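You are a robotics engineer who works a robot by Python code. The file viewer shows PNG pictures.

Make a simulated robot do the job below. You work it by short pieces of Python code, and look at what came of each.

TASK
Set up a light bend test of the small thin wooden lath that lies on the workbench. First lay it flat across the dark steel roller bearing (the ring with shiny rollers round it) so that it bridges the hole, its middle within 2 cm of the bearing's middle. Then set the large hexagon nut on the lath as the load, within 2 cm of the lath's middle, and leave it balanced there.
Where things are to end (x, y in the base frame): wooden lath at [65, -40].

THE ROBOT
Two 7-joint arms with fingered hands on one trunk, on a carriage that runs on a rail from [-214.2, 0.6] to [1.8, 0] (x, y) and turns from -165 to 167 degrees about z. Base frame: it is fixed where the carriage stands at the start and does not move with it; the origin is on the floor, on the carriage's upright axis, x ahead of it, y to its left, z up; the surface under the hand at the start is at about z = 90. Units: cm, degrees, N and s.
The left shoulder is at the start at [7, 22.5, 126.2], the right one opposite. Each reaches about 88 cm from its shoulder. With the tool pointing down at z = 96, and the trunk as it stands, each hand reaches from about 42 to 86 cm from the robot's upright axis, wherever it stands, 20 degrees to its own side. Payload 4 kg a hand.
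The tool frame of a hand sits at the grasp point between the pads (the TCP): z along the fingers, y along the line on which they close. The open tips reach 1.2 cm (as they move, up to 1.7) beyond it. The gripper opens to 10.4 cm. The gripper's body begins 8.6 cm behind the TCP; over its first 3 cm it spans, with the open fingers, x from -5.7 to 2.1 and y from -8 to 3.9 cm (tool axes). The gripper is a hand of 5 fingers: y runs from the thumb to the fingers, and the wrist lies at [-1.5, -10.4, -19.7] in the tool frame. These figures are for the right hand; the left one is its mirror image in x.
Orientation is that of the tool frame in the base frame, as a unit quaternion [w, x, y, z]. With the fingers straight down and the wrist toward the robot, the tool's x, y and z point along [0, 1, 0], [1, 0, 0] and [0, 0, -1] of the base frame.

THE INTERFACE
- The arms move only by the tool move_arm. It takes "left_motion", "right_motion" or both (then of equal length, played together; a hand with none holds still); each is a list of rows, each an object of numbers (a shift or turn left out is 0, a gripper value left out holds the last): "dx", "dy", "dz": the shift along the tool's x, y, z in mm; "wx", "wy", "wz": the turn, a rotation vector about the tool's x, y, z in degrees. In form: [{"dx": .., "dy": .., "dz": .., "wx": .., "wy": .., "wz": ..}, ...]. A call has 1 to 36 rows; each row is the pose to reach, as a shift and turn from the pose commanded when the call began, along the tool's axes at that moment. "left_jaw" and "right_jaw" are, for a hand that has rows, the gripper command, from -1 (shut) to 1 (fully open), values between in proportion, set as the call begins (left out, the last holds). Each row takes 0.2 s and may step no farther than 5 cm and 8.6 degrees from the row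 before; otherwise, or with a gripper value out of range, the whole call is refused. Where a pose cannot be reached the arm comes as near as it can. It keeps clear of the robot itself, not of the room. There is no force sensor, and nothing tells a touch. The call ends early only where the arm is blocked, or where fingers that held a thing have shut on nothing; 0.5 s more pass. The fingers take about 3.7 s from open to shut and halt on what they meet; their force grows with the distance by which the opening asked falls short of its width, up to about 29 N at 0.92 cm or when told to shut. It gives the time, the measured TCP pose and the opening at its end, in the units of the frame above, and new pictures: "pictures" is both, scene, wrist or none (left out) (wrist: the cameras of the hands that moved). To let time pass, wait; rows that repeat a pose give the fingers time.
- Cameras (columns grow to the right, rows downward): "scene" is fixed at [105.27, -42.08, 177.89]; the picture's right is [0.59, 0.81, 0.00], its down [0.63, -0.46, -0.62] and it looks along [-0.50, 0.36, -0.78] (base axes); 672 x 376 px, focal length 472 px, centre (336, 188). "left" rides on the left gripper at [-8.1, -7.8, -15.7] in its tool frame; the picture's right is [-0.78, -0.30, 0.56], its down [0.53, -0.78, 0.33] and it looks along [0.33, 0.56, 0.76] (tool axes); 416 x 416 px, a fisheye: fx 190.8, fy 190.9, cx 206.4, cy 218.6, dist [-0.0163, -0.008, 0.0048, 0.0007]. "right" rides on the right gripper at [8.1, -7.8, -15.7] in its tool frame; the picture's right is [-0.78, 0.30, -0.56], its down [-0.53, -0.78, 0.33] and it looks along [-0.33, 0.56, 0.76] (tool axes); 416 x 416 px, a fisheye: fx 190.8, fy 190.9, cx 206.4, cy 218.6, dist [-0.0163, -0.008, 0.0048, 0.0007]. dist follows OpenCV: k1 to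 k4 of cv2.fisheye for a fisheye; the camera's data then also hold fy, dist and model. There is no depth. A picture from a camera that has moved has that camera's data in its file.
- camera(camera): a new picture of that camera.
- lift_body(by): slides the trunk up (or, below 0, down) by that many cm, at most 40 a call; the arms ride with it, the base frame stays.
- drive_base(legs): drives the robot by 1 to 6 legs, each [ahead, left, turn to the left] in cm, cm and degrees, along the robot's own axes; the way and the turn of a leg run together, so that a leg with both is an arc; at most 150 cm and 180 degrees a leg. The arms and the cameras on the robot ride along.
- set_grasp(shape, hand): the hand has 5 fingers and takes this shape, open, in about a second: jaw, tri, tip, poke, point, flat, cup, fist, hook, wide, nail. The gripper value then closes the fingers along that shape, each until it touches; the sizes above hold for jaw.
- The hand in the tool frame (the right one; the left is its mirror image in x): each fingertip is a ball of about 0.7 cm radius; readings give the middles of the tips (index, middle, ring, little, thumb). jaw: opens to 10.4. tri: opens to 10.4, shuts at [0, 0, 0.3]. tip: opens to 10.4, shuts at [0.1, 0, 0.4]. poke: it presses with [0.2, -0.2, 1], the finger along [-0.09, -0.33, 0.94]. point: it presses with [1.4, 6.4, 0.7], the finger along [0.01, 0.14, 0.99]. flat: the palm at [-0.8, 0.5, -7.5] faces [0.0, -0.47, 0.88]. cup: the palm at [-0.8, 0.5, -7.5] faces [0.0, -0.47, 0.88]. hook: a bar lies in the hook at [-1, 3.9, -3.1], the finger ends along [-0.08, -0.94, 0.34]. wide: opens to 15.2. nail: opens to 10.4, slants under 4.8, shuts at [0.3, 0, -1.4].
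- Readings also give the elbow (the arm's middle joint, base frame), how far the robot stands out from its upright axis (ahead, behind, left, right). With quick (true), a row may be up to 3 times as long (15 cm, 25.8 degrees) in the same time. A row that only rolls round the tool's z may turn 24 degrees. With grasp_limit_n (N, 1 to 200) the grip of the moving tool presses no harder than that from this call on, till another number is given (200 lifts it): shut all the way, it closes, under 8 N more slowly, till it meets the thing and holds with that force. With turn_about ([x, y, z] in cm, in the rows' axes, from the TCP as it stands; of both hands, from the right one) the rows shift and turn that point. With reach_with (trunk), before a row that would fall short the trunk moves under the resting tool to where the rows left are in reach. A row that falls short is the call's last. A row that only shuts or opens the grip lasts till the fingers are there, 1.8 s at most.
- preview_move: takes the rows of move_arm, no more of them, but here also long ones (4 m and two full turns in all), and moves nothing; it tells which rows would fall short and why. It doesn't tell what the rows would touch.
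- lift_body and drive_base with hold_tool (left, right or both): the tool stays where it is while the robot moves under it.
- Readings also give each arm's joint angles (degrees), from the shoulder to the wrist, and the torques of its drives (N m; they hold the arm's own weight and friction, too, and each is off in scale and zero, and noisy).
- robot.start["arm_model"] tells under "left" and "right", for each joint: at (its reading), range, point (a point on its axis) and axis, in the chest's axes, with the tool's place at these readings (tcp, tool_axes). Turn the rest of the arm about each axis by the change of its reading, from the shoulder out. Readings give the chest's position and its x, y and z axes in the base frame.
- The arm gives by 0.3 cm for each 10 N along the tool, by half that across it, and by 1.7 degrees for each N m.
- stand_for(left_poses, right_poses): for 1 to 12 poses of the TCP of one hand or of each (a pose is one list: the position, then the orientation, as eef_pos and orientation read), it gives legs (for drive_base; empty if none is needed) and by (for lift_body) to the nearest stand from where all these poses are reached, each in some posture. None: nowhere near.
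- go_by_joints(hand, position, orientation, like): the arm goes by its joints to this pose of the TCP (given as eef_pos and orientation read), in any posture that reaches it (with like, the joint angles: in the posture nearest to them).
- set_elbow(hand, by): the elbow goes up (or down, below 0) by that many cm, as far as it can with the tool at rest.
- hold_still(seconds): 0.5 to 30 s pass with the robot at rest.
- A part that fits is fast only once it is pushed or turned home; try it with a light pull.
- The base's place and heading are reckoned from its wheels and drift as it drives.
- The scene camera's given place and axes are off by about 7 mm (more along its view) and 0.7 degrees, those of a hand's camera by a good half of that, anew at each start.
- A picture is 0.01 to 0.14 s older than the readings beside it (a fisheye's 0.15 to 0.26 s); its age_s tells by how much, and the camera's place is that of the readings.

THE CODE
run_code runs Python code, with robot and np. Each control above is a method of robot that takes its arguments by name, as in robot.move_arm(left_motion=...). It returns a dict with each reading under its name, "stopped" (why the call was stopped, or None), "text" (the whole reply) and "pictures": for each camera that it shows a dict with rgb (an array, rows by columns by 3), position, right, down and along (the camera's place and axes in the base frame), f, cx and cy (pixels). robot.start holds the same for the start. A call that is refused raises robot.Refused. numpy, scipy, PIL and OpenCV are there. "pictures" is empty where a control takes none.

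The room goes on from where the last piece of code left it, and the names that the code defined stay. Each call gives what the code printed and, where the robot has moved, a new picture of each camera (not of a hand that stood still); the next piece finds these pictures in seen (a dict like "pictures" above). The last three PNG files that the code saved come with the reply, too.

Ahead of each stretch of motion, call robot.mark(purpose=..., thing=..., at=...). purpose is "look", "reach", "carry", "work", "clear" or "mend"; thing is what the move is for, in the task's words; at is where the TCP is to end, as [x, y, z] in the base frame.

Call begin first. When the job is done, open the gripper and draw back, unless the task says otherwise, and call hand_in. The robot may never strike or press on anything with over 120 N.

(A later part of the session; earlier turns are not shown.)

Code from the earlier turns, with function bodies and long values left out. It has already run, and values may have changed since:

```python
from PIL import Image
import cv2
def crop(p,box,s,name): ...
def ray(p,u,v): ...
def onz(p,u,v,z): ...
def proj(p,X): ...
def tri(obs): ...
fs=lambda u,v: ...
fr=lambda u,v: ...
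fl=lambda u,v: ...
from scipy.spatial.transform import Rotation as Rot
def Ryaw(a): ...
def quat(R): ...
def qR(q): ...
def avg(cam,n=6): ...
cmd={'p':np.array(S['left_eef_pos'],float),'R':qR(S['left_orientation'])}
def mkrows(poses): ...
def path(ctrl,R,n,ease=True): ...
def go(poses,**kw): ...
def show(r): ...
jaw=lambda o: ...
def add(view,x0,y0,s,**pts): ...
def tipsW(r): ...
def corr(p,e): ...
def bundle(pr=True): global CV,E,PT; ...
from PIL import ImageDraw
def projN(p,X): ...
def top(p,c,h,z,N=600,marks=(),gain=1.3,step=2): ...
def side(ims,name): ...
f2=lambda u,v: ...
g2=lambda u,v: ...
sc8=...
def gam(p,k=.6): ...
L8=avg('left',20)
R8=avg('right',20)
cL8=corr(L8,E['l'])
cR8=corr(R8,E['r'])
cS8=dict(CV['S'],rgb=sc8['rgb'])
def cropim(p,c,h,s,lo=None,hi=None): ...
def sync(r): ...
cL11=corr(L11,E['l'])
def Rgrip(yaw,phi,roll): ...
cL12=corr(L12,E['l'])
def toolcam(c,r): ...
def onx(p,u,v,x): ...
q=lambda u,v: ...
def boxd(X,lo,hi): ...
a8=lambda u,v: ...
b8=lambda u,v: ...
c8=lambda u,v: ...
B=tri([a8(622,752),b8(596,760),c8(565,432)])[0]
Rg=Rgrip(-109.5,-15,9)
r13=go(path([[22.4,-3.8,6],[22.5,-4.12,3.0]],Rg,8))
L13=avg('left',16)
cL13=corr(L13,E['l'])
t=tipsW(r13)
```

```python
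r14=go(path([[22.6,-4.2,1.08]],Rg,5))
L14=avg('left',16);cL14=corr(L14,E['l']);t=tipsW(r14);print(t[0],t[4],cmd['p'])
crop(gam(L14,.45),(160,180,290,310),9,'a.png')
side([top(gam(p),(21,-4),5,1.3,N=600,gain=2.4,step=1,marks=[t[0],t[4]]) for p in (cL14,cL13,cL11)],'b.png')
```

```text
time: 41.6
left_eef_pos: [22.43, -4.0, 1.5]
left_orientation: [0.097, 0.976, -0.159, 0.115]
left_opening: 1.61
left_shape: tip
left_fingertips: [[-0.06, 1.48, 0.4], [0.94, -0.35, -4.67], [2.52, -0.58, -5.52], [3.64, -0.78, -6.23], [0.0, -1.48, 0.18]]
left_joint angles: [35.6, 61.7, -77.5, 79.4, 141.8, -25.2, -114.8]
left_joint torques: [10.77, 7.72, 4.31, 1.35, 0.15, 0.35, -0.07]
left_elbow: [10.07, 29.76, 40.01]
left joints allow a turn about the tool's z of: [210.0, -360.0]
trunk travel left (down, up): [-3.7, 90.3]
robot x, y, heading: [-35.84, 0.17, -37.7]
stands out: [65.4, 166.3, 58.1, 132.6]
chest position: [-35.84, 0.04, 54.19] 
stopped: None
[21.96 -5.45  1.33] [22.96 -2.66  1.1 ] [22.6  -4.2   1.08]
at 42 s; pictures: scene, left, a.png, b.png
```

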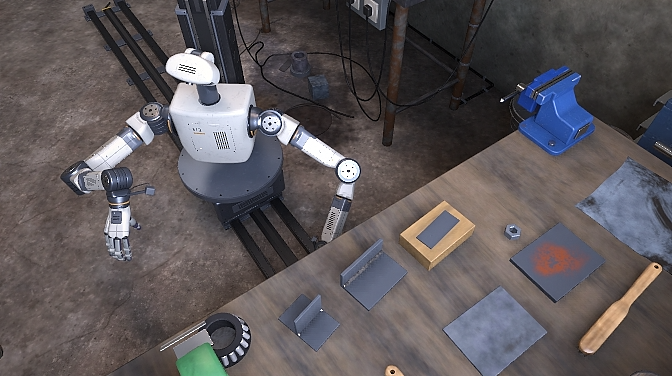

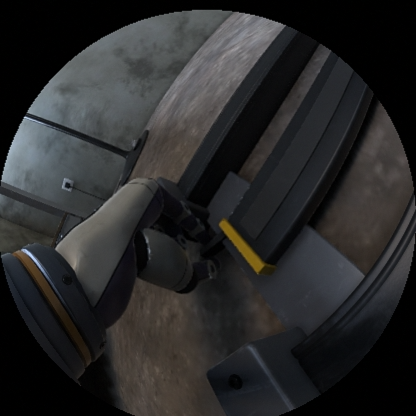

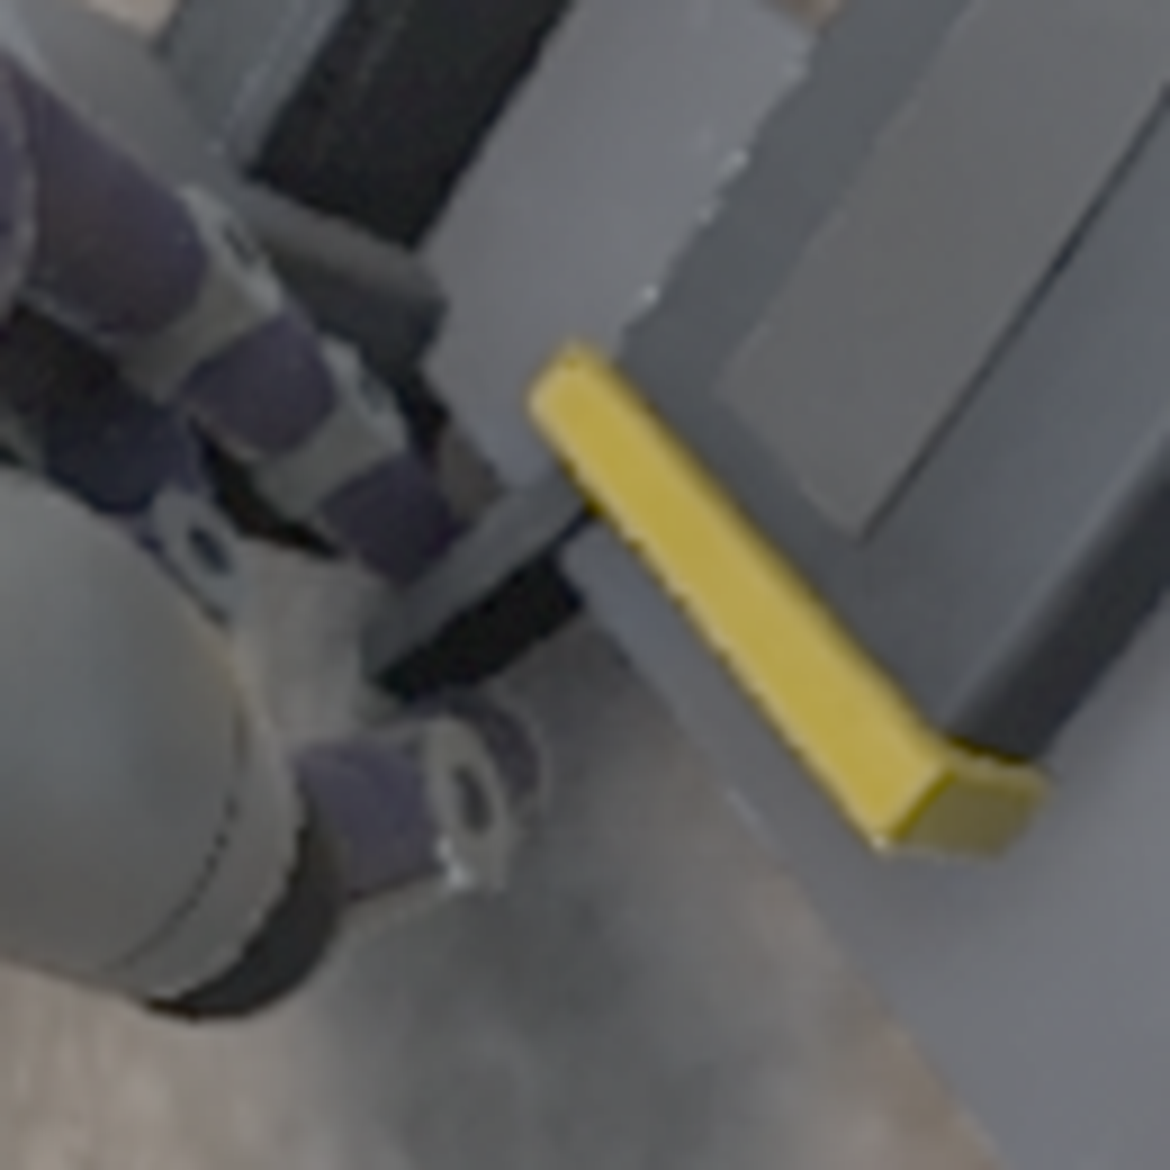

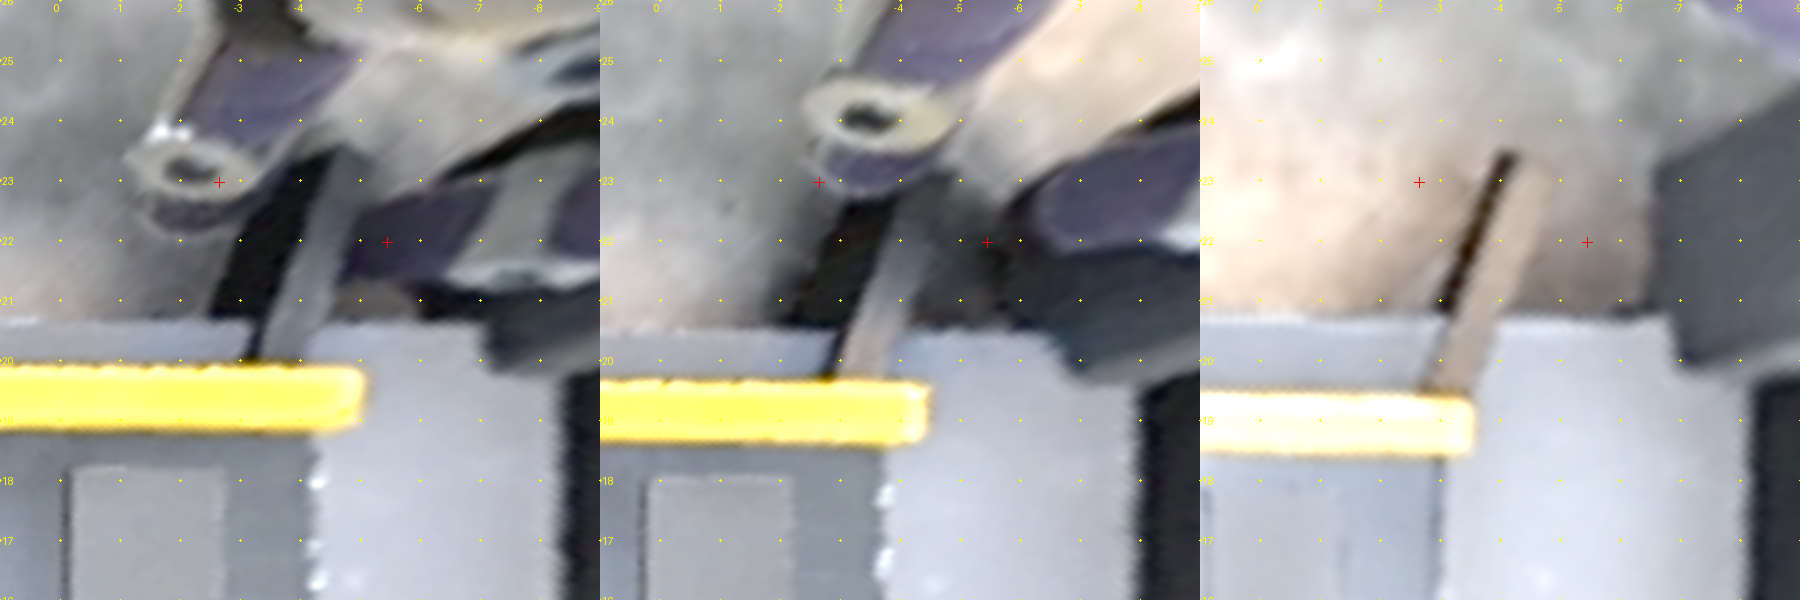

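```python
r15=go([(np.array([22.62,-4.3,1.25]),Rg)]*4,left_jaw=jaw(0.28),grasp_limit_n=8)
L15=avg('left',16);cL15=corr(L15,E['l']);t=tipsW(r15);print(t[0],t[4],cmd['p'])
crop(gam(L15,.45),(160,180,290,310),9,'a.png')
```

```text
time: 42.9
left_eef_pos: [22.75, -4.16, 1.39]
left_orientation: [0.098, 0.976, -0.158, 0.115]
left_opening: 0.51
left_shape: tip
left_fingertips: [[-0.14, 0.75, 0.37], [0.94, -0.24, -5.39], [2.46, -0.71, -6.11], [3.51, -0.79, -6.71], [0.0, -0.95, 0.38]]
left_joint angles: [35.5, 61.5, -77.1, 78.9, 142.1, -25.6, -115.0]
left_joint torques: [11.18, 7.4, 5.65, 2.43, 0.55, -0.16, 0.01]
left_elbow: [9.58, 29.59, 39.84]
left joints allow a turn about the tool's z of: [210.0, -360.0]
trunk travel left (down, up): [-3.7, 90.3]
robot x, y, heading: [-35.83, 0.17, -37.7]
stands out: [65.4, 166.3, 58.1, 132.6]
chest position: [-35.81, 0.04, 54.18] 
stopped: None
[22.44 -4.9   1.12] [23.14 -3.36  0.88] [22.62 -4.3   1.25]
at 43 s; pictures: scene, left, a.png
```

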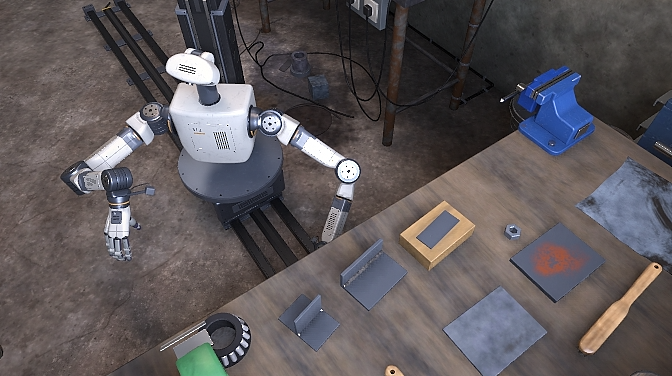

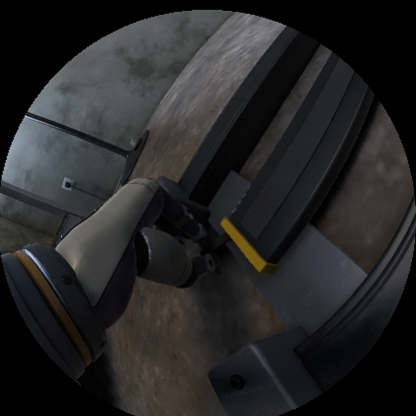

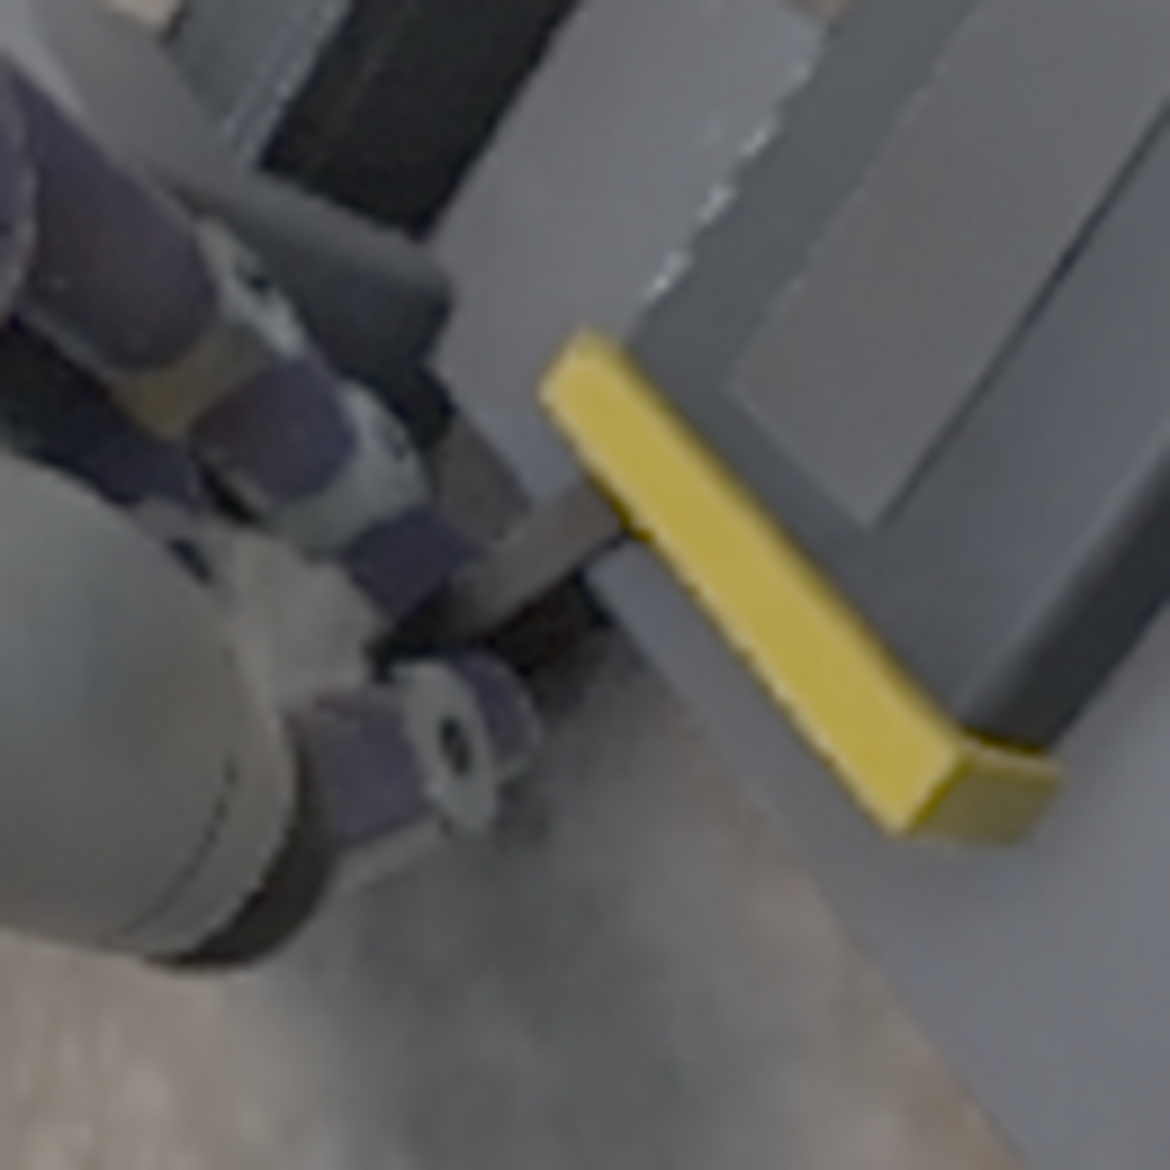

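```python
dd=np.array([.943,-.333,0]);p0=cmd['p'].copy()
ps=[(p0+[0,0,.3]+dd*.1,Rg)]+[(p0+[0,0,.4]+dd*s,Rg) for s in (.6,1.5,2.7,4.1,5.6,7,8.3,9.3,9.9,10.2)]
pv=robot.preview_move(left_motion=mkrows(ps));print(pv['text'])
if 'every row' in pv['text']:
    robot.mark(purpose='mend',thing='wooden lath',at=[float(v) for v in ps[-1][0]])
    r16=go(ps)
    L16=avg('left',16);cL16=corr(L16,E['l']);t=tipsW(r16);print(t[0],t[4],cmd['p'])
    crop(gam(L16,.45),(170,160,310,300),8,'a.png')
    R16=avg('right',12);cR16=corr(R16,E['r']);crop(gam(R16,.45),(0,130,100,240),10,'c.png')
    top(gam(cL16),(28,-6),7,1.6,N=900,gain=2.4,step=1,marks=[t[0],t[4]]).save('b.png')
```

```text
every row is in reach
left fingertips at the last pose, as now bent (base frame): [[31.9, -8.4, 1.4], [32.1, -6.4, 7.0], [33.6, -6.3, 8.1], [34.5, -6.4, 8.9], [32.6, -6.8, 1.3]]
time: 45.5
left_eef_pos: [32.25, -7.69, 1.57]
left_orientation: [0.1, 0.976, -0.158, 0.113]
left_opening: 0.4
left_shape: tip
left_fingertips: [[-0.07, 0.91, 0.38], [0.82, -0.39, -5.34], [2.56, -0.64, -6.07], [3.7, -0.72, -6.61], [-0.04, -1.09, 0.35]]
left_joint angles: [43.5, 47.9, -72.7, 51.4, 139.1, -42.5, -115.8]
left_joint torques: [16.71, 7.65, 5.77, 1.56, 0.71, -0.18, 0.01]
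left_elbow: [12.16, 21.96, 37.16]
left joints allow a turn about the tool's z of: [90.0, -80.0]
trunk travel left (down, up): [-3.7, 90.3]
robot x, y, heading: [-35.83, 0.17, -37.7]
stands out: [65.4, 166.3, 53.6, 132.6]
chest position: [-35.79, 0.04, 54.18] 
stopped: None
[31.96 -8.6   1.33] [32.64 -6.75  1.05] [32.24 -7.7   1.65]
at 46 s; pictures: scene, left, a.png, c.png, b.png
```

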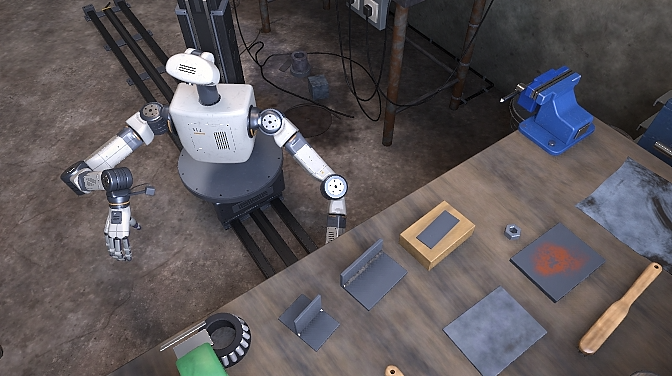

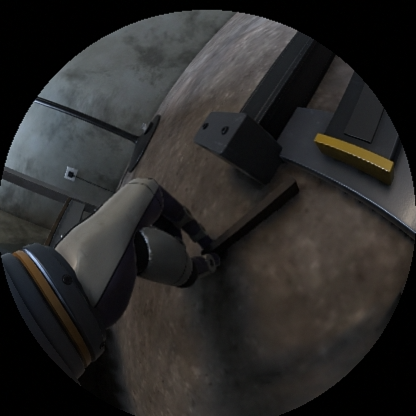

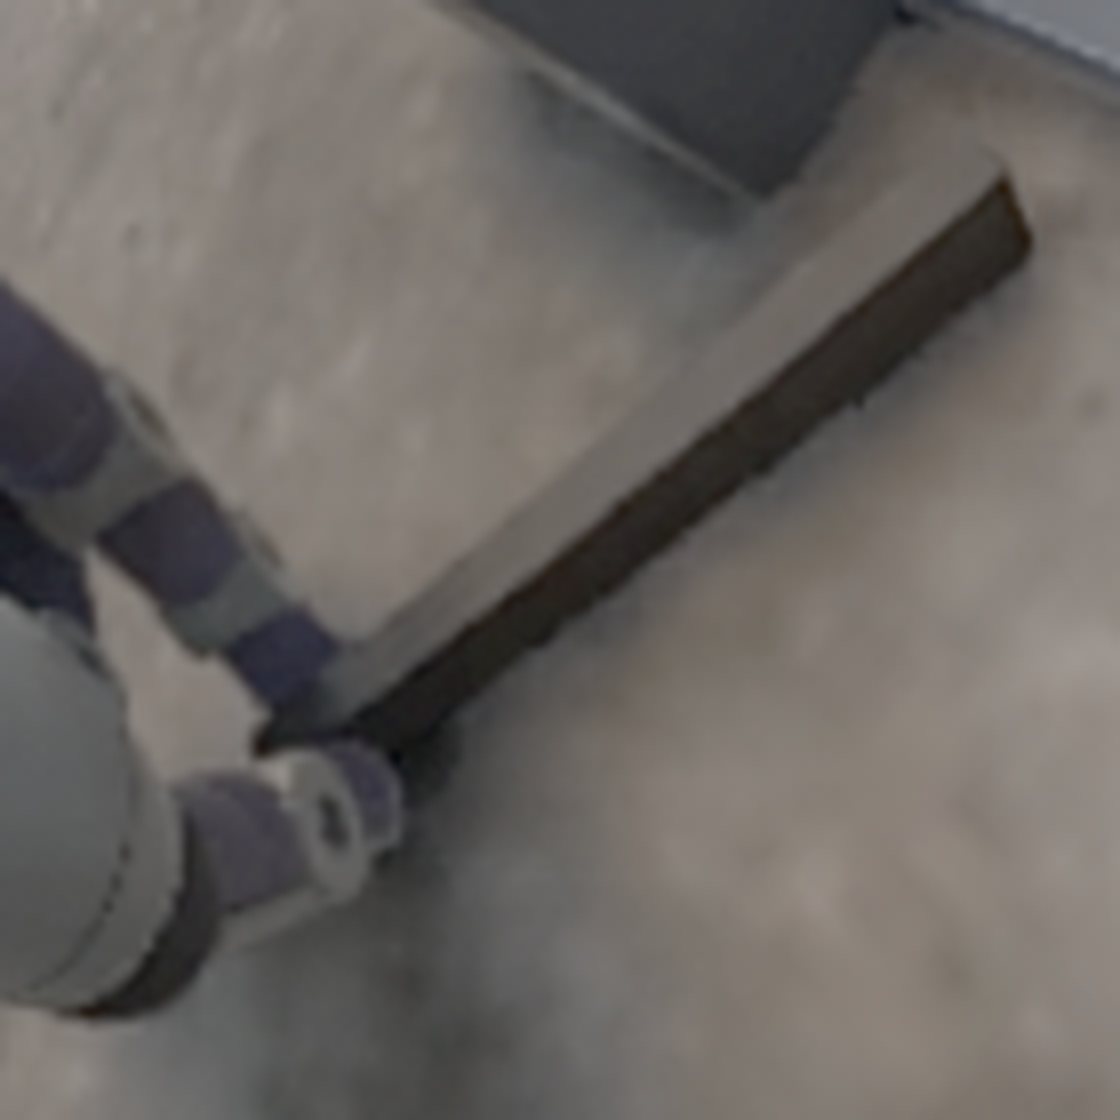

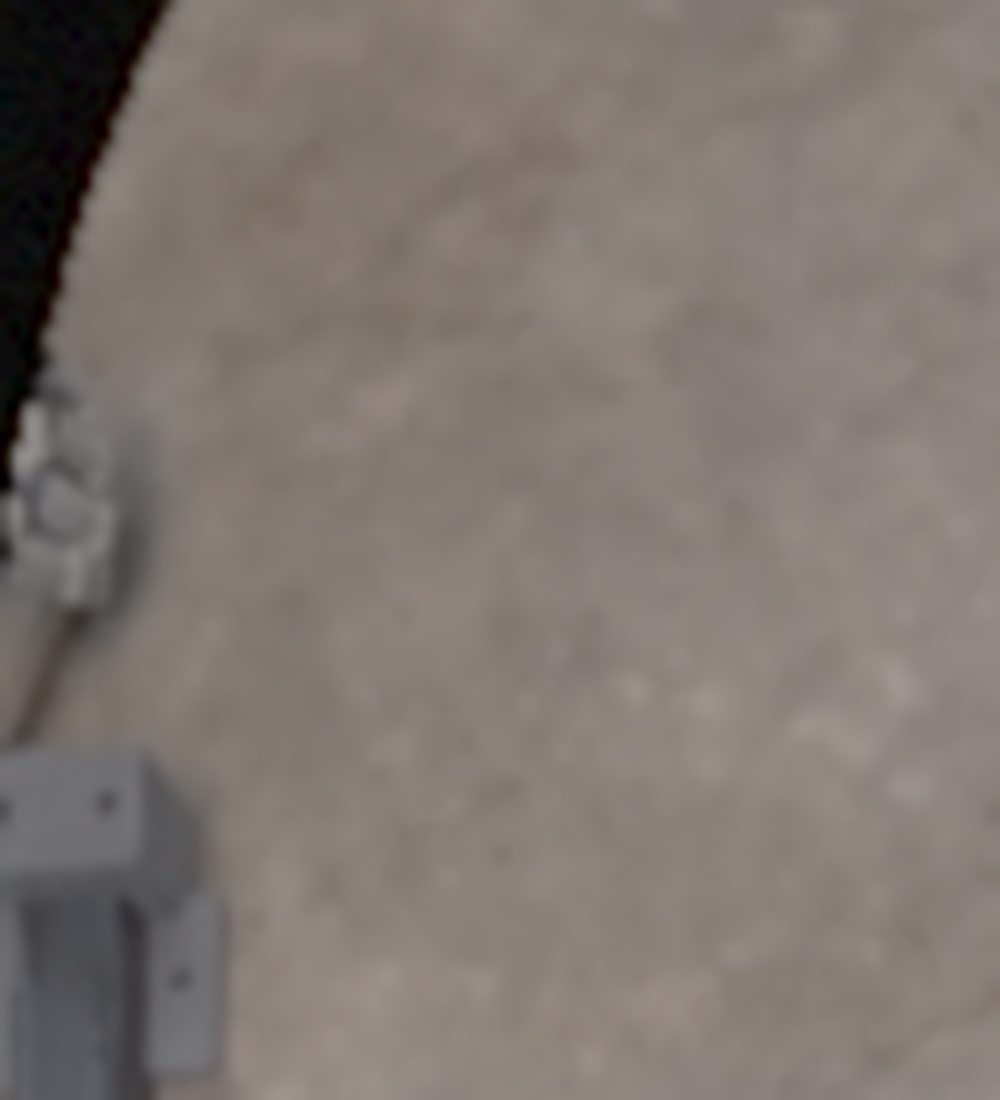

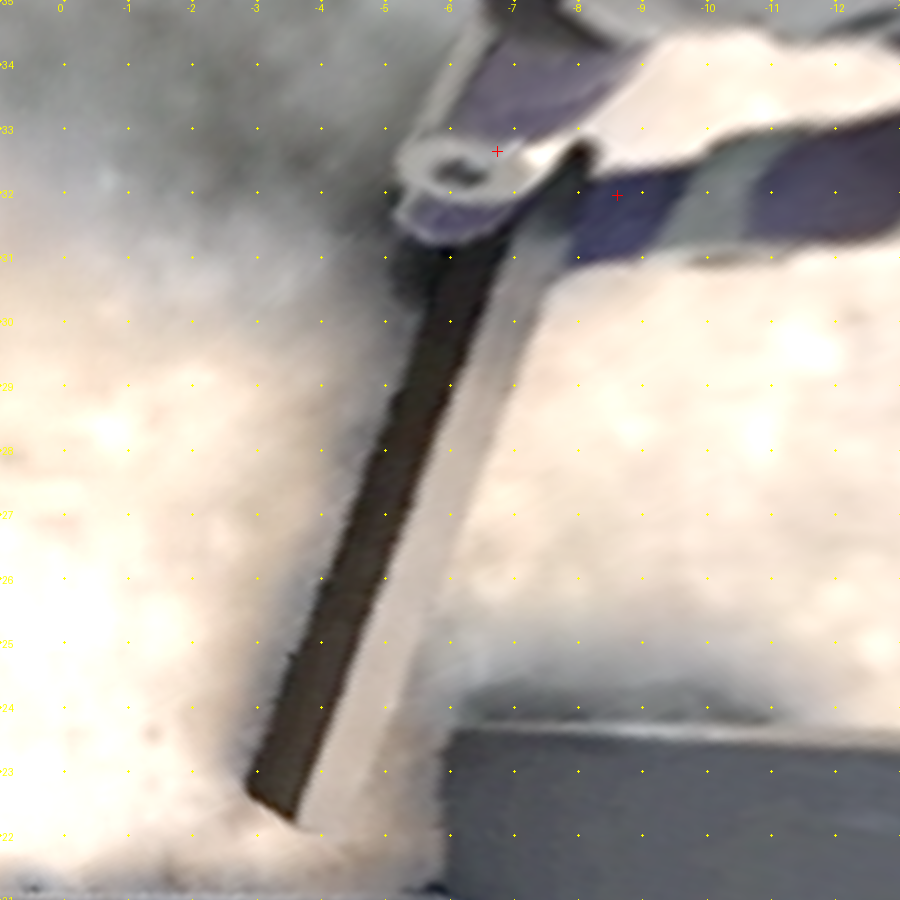

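```python
def plane(p,o,e1,e2,h1,h2,s=90,marks=(),gain=2.2):
    a=(np.arange(int((h1[1]-h1[0])*s))+.5)/s+h1[0];b=(np.arange(int((h2[1]-h2[0])*s))+.5)/s+h2[0]
    A,Bm=np.meshgrid(a,b);X=np.array(o,float)+A[...,None]*np.array(e1,float)+Bm[...,None]*np.array(e2,float)
    u,v=projN(p,X);im=cv2.remap(np.asarray(p['rgb'],np.float32),u.astype(np.float32),v.astype(np.float32),cv2.INTER_CUBIC)
    im=Image.fromarray(np.clip(im*gain,0,255).astype(np.uint8));d=ImageDraw.Draw(im);px=lambda x,y:((x-h1[0])*s,(y-h2[0])*s)
    for x in range(int(h1[0]),int(h1[1])+1):
        d.text((px(x,0)[0]-4,2),str(x),fill='yellow')
        for y in range(int(h2[0]),int(h2[1])+1):
            i,j=px(x,y);d.ellipse([i-1,j-1,i+1,j+1],fill='yellow');d.text((2,j-5),str(y),fill='yellow')
    for m in marks:
        i,j=px(*m);d.line([i-7,j,i+7,j],fill='red');d.line([i,j-7,i,j+7],fill='red')
    return im
T16=toolcam(cL16,r16)
plane(gam(T16,.45),(0,-.35,0),(1,0,0),(0,0,1),(-11.5,3),(-4.5,3),s=100,marks=[(-.05,.37)],gain=1.8).save('a.png')
im=Image.fromarray(np.clip(gam(L16,.45)['rgb']*1.8,0,255).astype(np.uint8)).crop((180,220,240,280)).resize((960,960),Image.BICUBIC);d=ImageDraw.Draw(im)
for tp,rad in ((r16['left_fingertips'][0],.7),(r16['left_fingertips'][4],.8)):
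    c=(proj(T16,tp)+.5-[180,220])*16;rr=rad/np.linalg.norm(np.array(tp)-T16['position'])*190.8*16
    d.ellipse([c[0]-rr,c[1]-rr,c[0]+rr,c[1]+rr],outline='red')
im.save('b.png')
```

```text
at 46 s; pictures: a.png, b.png
```

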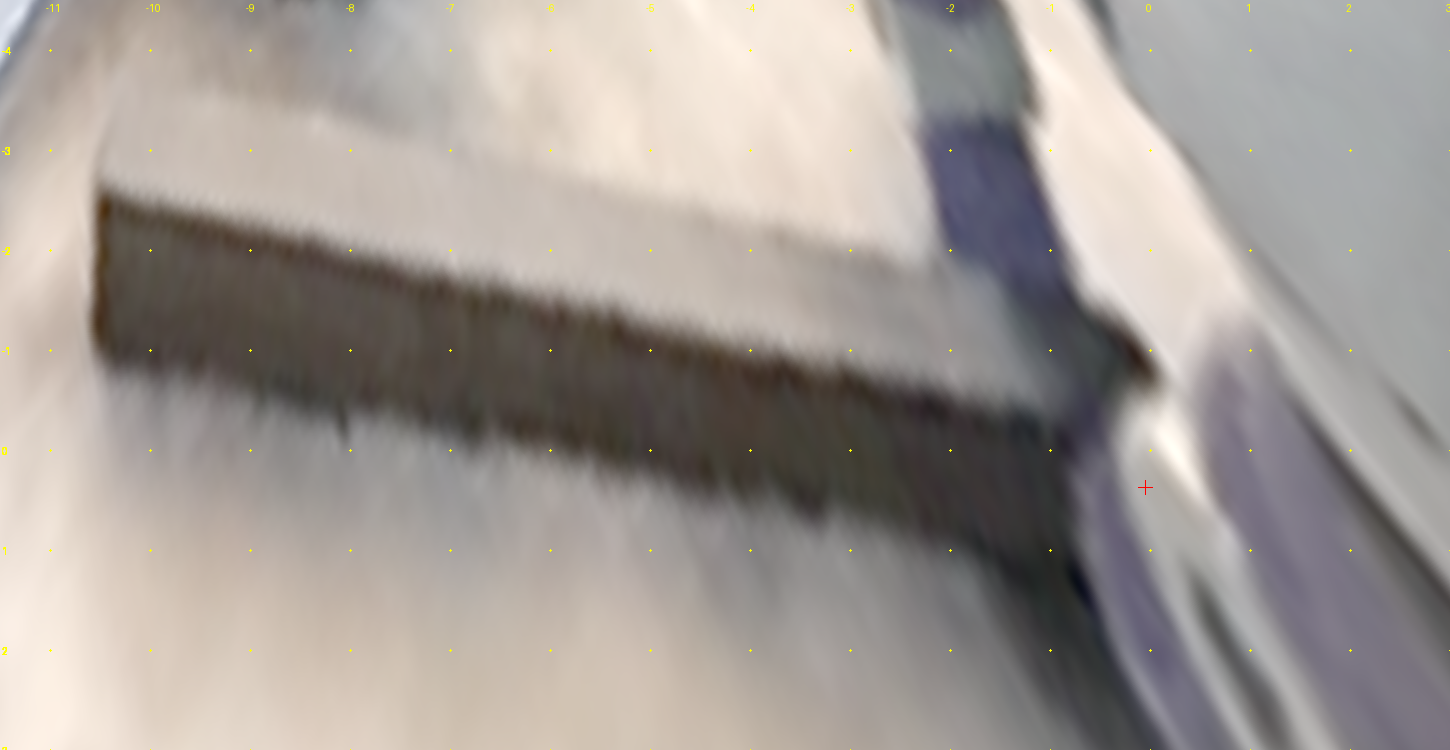

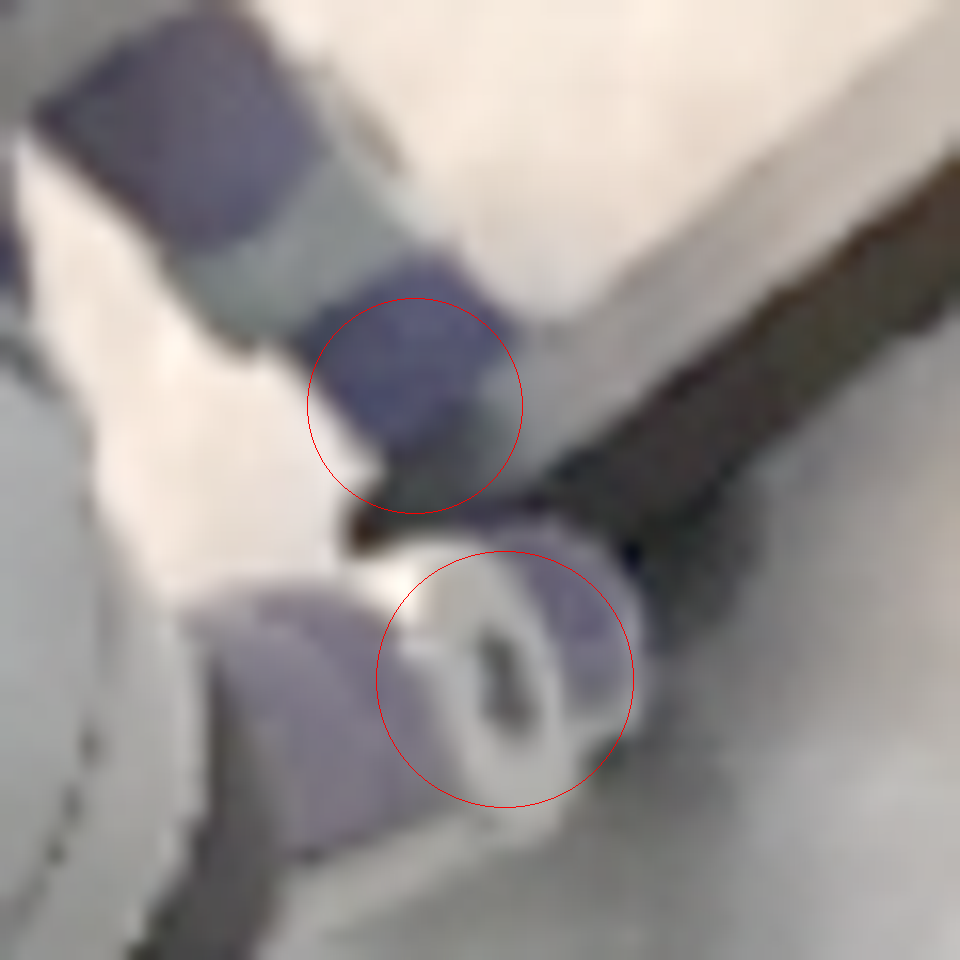

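```python
robot.mark(purpose='mend',thing='wooden lath',at=[19,-28,35])
r17=go(path([[32.4,-7.7,3],[33,-8,5.5]],Rg,6))
L17=avg('left',8);cL17=corr(L17,E['l']);T17=toolcam(cL17,r17)
plane(gam(T17,.45),(0,-.35,0),(1,0,0),(0,0,1),(-11.5,3),(-4.5,5),s=100,marks=[(-.05,.37)],gain=1.8).save('a.png')
crop(gam(L17,.45),(170,160,310,300),8,'b.png');print(robot.camera(camera='left')['text'])
```

```text
time: 47.1
left_eef_pos: [33.05, -7.77, 5.58]
left_orientation: [0.099, 0.976, -0.157, 0.114]
left_opening: 0.4
left_shape: tip
left_fingertips: [[-0.07, 0.91, 0.38], [0.82, -0.39, -5.34], [2.56, -0.64, -6.07], [3.7, -0.72, -6.61], [-0.04, -1.09, 0.35]]
left_joint angles: [47.8, 52.1, -75.7, 57.5, 137.9, -41.9, -110.2]
left_joint torques: [16.74, 7.7, 6.53, 1.78, 0.77, -0.1, 0.04]
left_elbow: [12.7, 23.41, 39.43]
left joints allow a turn about the tool's z of: [100.0, -70.0]
trunk travel left (down, up): [-3.7, 90.3]
robot x, y, heading: [-35.83, 0.17, -37.7]
stands out: [65.4, 166.3, 55.1, 132.6]
chest position: [-35.8, 0.05, 54.22] 
stopped: None
taken
at 47 s; pictures: scene, left, a.png, b.png
```

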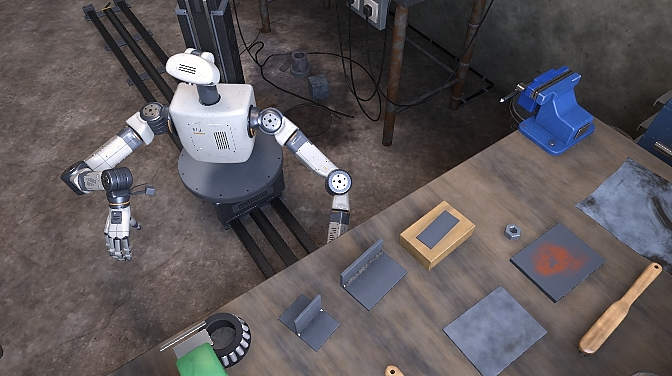

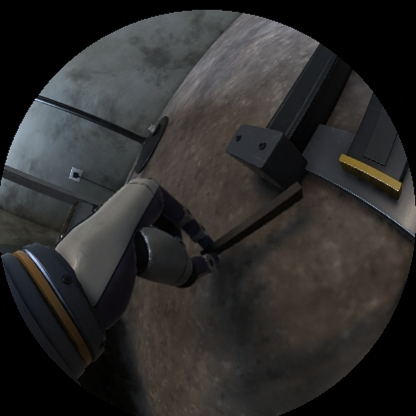

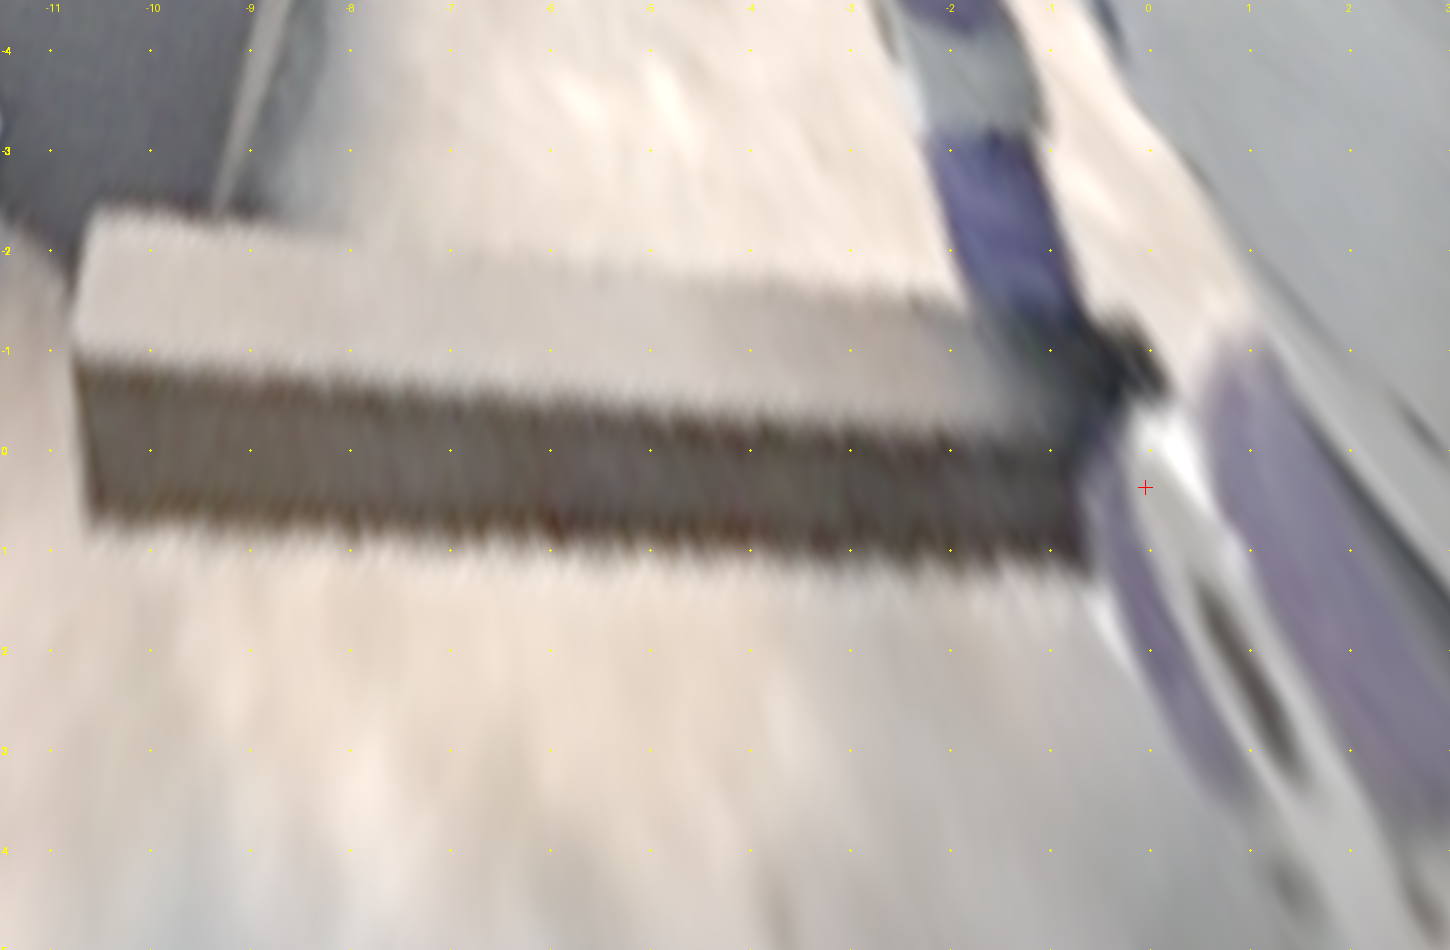

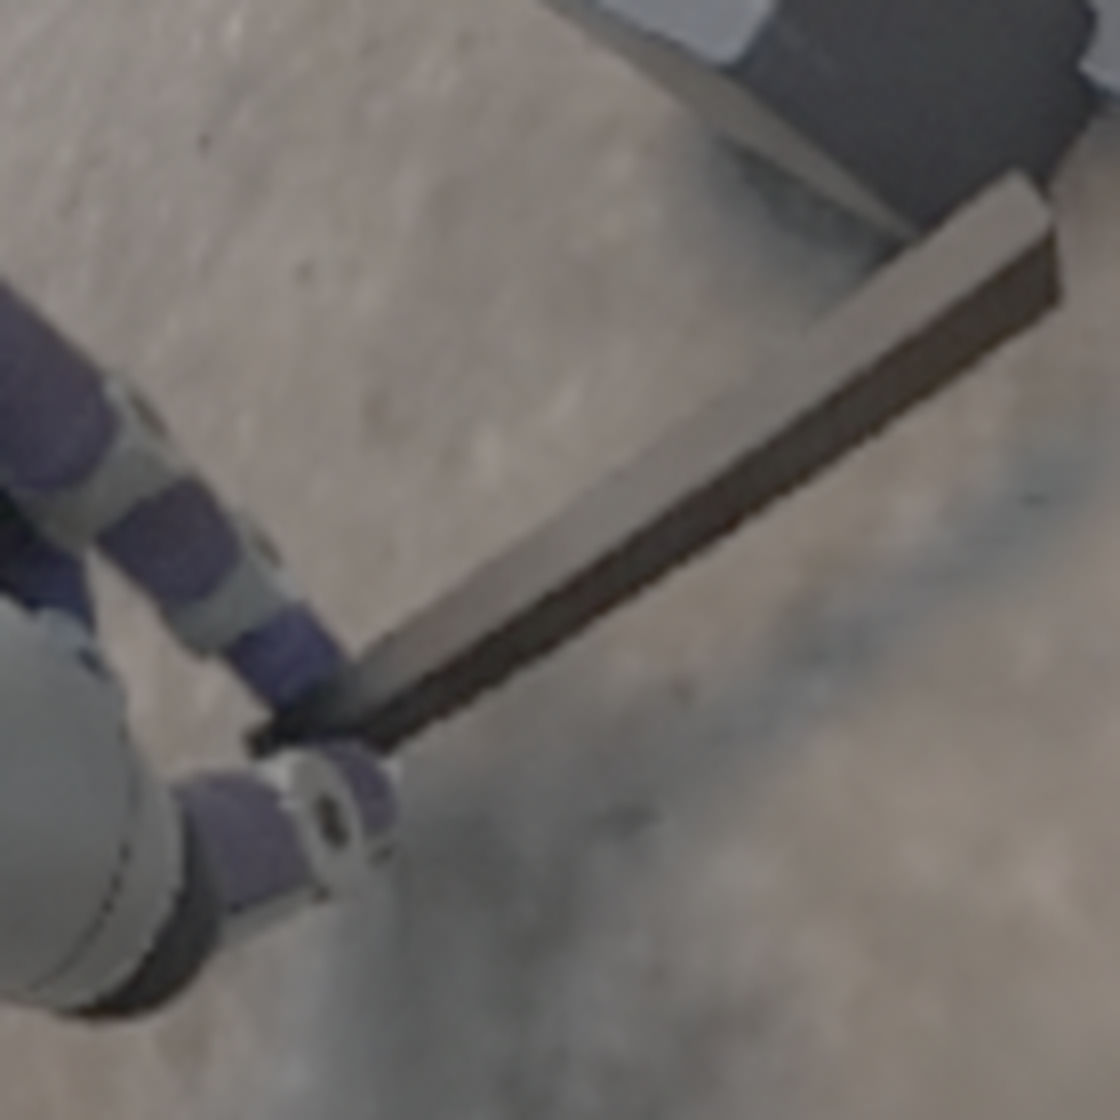

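```python
Rc=Rgrip(-20,0,88)
ps=path([[35,-9,19],[28,-27,33],[18,-30,38]],Rc,24)
rw=mkrows(ps)
print(max(np.degrees(Rot.from_matrix(a[1].T@b[1]).magnitude()) for a,b in zip(ps,ps[1:])),max(np.linalg.norm(a[0]-b[0]) for a,b in zip(ps,ps[1:])))
for p,R in ps[::3]:print(p,'far',p+R@[-10.5,0,1.5],'cam',p+R@[-8.1,-7.8,-15.7],'wr',p+R@[1.5,-10.4,-19.7],'grav',R.T@[0,0,-1])
print(robot.preview_move(left_motion=rw)['text'])
for lift in (56,62,68):
    print(lift,robot.preview_move(left_motion=mkrows(ps+[(np.array([66-36,-35,94.4-lift]),Rgrip(-12,15,68))]))['text'])
print('bracket',tri([a8(638,610),b8(735,697)]))
```

```text
5.868238992211546 2.743729802810433
[33.09 -8.06  6.15] far [23.66 -5.68  1.91] cam [24.83  5.21 17.48] wr [33.73  6.11 23.39] grav [-0.27 -0.18  0.95]
[33.34 -8.8   9.63] far [23.93 -7.84  4.83] cam [23.43  4.88 19.  ] wr [31.95  7.3  25.04] grav [-0.33 -0.28  0.9 ]
[ 33.02 -11.03  14.83] far [ 23.92 -12.29   9.54] cam [20.74  2.51 21.08] wr [28.42  7.16 26.94] grav [-0.39 -0.43  0.81]
[ 31.61 -14.98  20.9 ] far [ 23.32 -18.9   15.57] cam [16.84 -2.79 23.36] wr [23.14  4.26 28.41] grav [-0.41 -0.61  0.67]
[ 29.02 -19.94  26.85] far [ 22.06 -26.44  22.19] cam [ 12.22 -10.5   25.58] wr [16.72 -1.44 29.12] grav [-0.37 -0.78  0.5 ]
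[ 25.6  -24.61  31.85] far [ 20.25 -33.13  28.47] cam [  7.66 -18.88  27.59] wr [10.27 -8.61 29.17] grav [-0.28 -0.91  0.32]
[ 22.03 -27.93  35.38] far [ 18.25 -37.66  33.51] cam [  3.83 -25.99  29.23] wr [  4.8  -15.32  28.85] grav [-0.15 -0.97  0.17]
[ 19.15 -29.59  37.38] far [ 16.53 -39.85  36.81] cam [  1.19 -30.6   30.35] wr [  1.04 -20.05  28.47] grav [-0.04 -1.    0.07]
every row is in reach
left fingertips at the last pose, as now bent (base frame): [[18.4, -30.2, 39.0], [13.2, -27.2, 37.9], [13.1, -25.5, 37.7], [13.0, -24.2, 37.6], [18.2, -30.1, 37.0]]
56 every row is in reach
left fingertips at the last pose, as now bent (base frame): [[30.6, -35.3, 39.2], [25.8, -31.7, 40.0], [25.9, -30.0, 39.9], [25.9, -28.7, 39.8], [29.8, -35.1, 37.4]]
62 every row is in reach
left fingertips at the last pose, as now bent (base frame): [[30.6, -35.3, 33.2], [25.8, -31.7, 34.0], [25.8, -30.0, 33.9], [25.9, -28.7, 33.9], [29.8, -35.1, 31.4]]
68 every row is in reach
left fingertips at the last pose, as now bent (base frame): [[30.6, -35.3, 27.2], [25.8, -31.7, 28.0], [25.8, -30.0, 27.9], [25.9, -28.7, 27.9], [29.8, -35.1, 25.4]]
bracket (array([ 67.86, -45.25,  93.73]), [0.08307029115248818, 0.08307029115248571])
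at 47 s; pictures: scene
```

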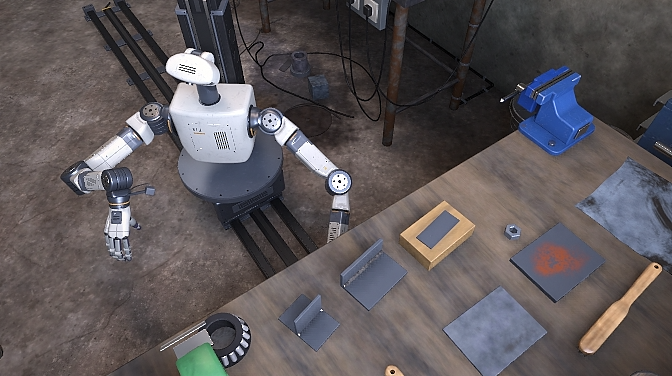

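```python
robot.mark(purpose='mend',thing='wooden lath',at=[18,-30,38])
r18=go(ps)
L18=avg('left',8);cL18=corr(L18,E['l']);T18=toolcam(cL18,r18)
plane(gam(T18,.6),(0,-.35,0),(1,0,0),(0,0,1),(-11.5,3),(-3,7),s=90,marks=[(-.05,.37)],gain=1.5).save('a.png')
crop(gam(L18,.6),(170,160,310,300),8,'b.png')
side([cropim(gam(p,.5),(208,253),20,15,40,170) for p in (L16,L17,L18)],'c.png')
```

```text
time: 53.3
left_eef_pos: [17.96, -29.96, 38.06]
left_orientation: [0.568, 0.591, 0.412, 0.399]
left_opening: 0.4
left_shape: tip
left_fingertips: [[-0.16, 0.91, 0.42], [0.82, -0.39, -5.34], [2.56, -0.64, -6.07], [3.7, -0.72, -6.61], [0.02, -1.12, 0.25]]
left_joint angles: [19.5, 11.0, -46.0, 97.8, 79.4, 62.8, -87.7]
left_joint torques: [13.27, -1.52, 3.24, 6.6, -0.69, 0.08, -0.01]
left_elbow: [-3.22, 10.02, 22.78]
left joints allow a turn about the tool's z of: [90.0, -40.0]
trunk travel left (down, up): [-3.7, 90.3]
robot x, y, heading: [-35.83, 0.18, -37.7]
stands out: [65.4, 166.3, 46.5, 132.6]
chest position: [-35.8, 0.04, 54.23] 
stopped: None
at 53 s; pictures: scene, left, a.png, b.png, c.png
```

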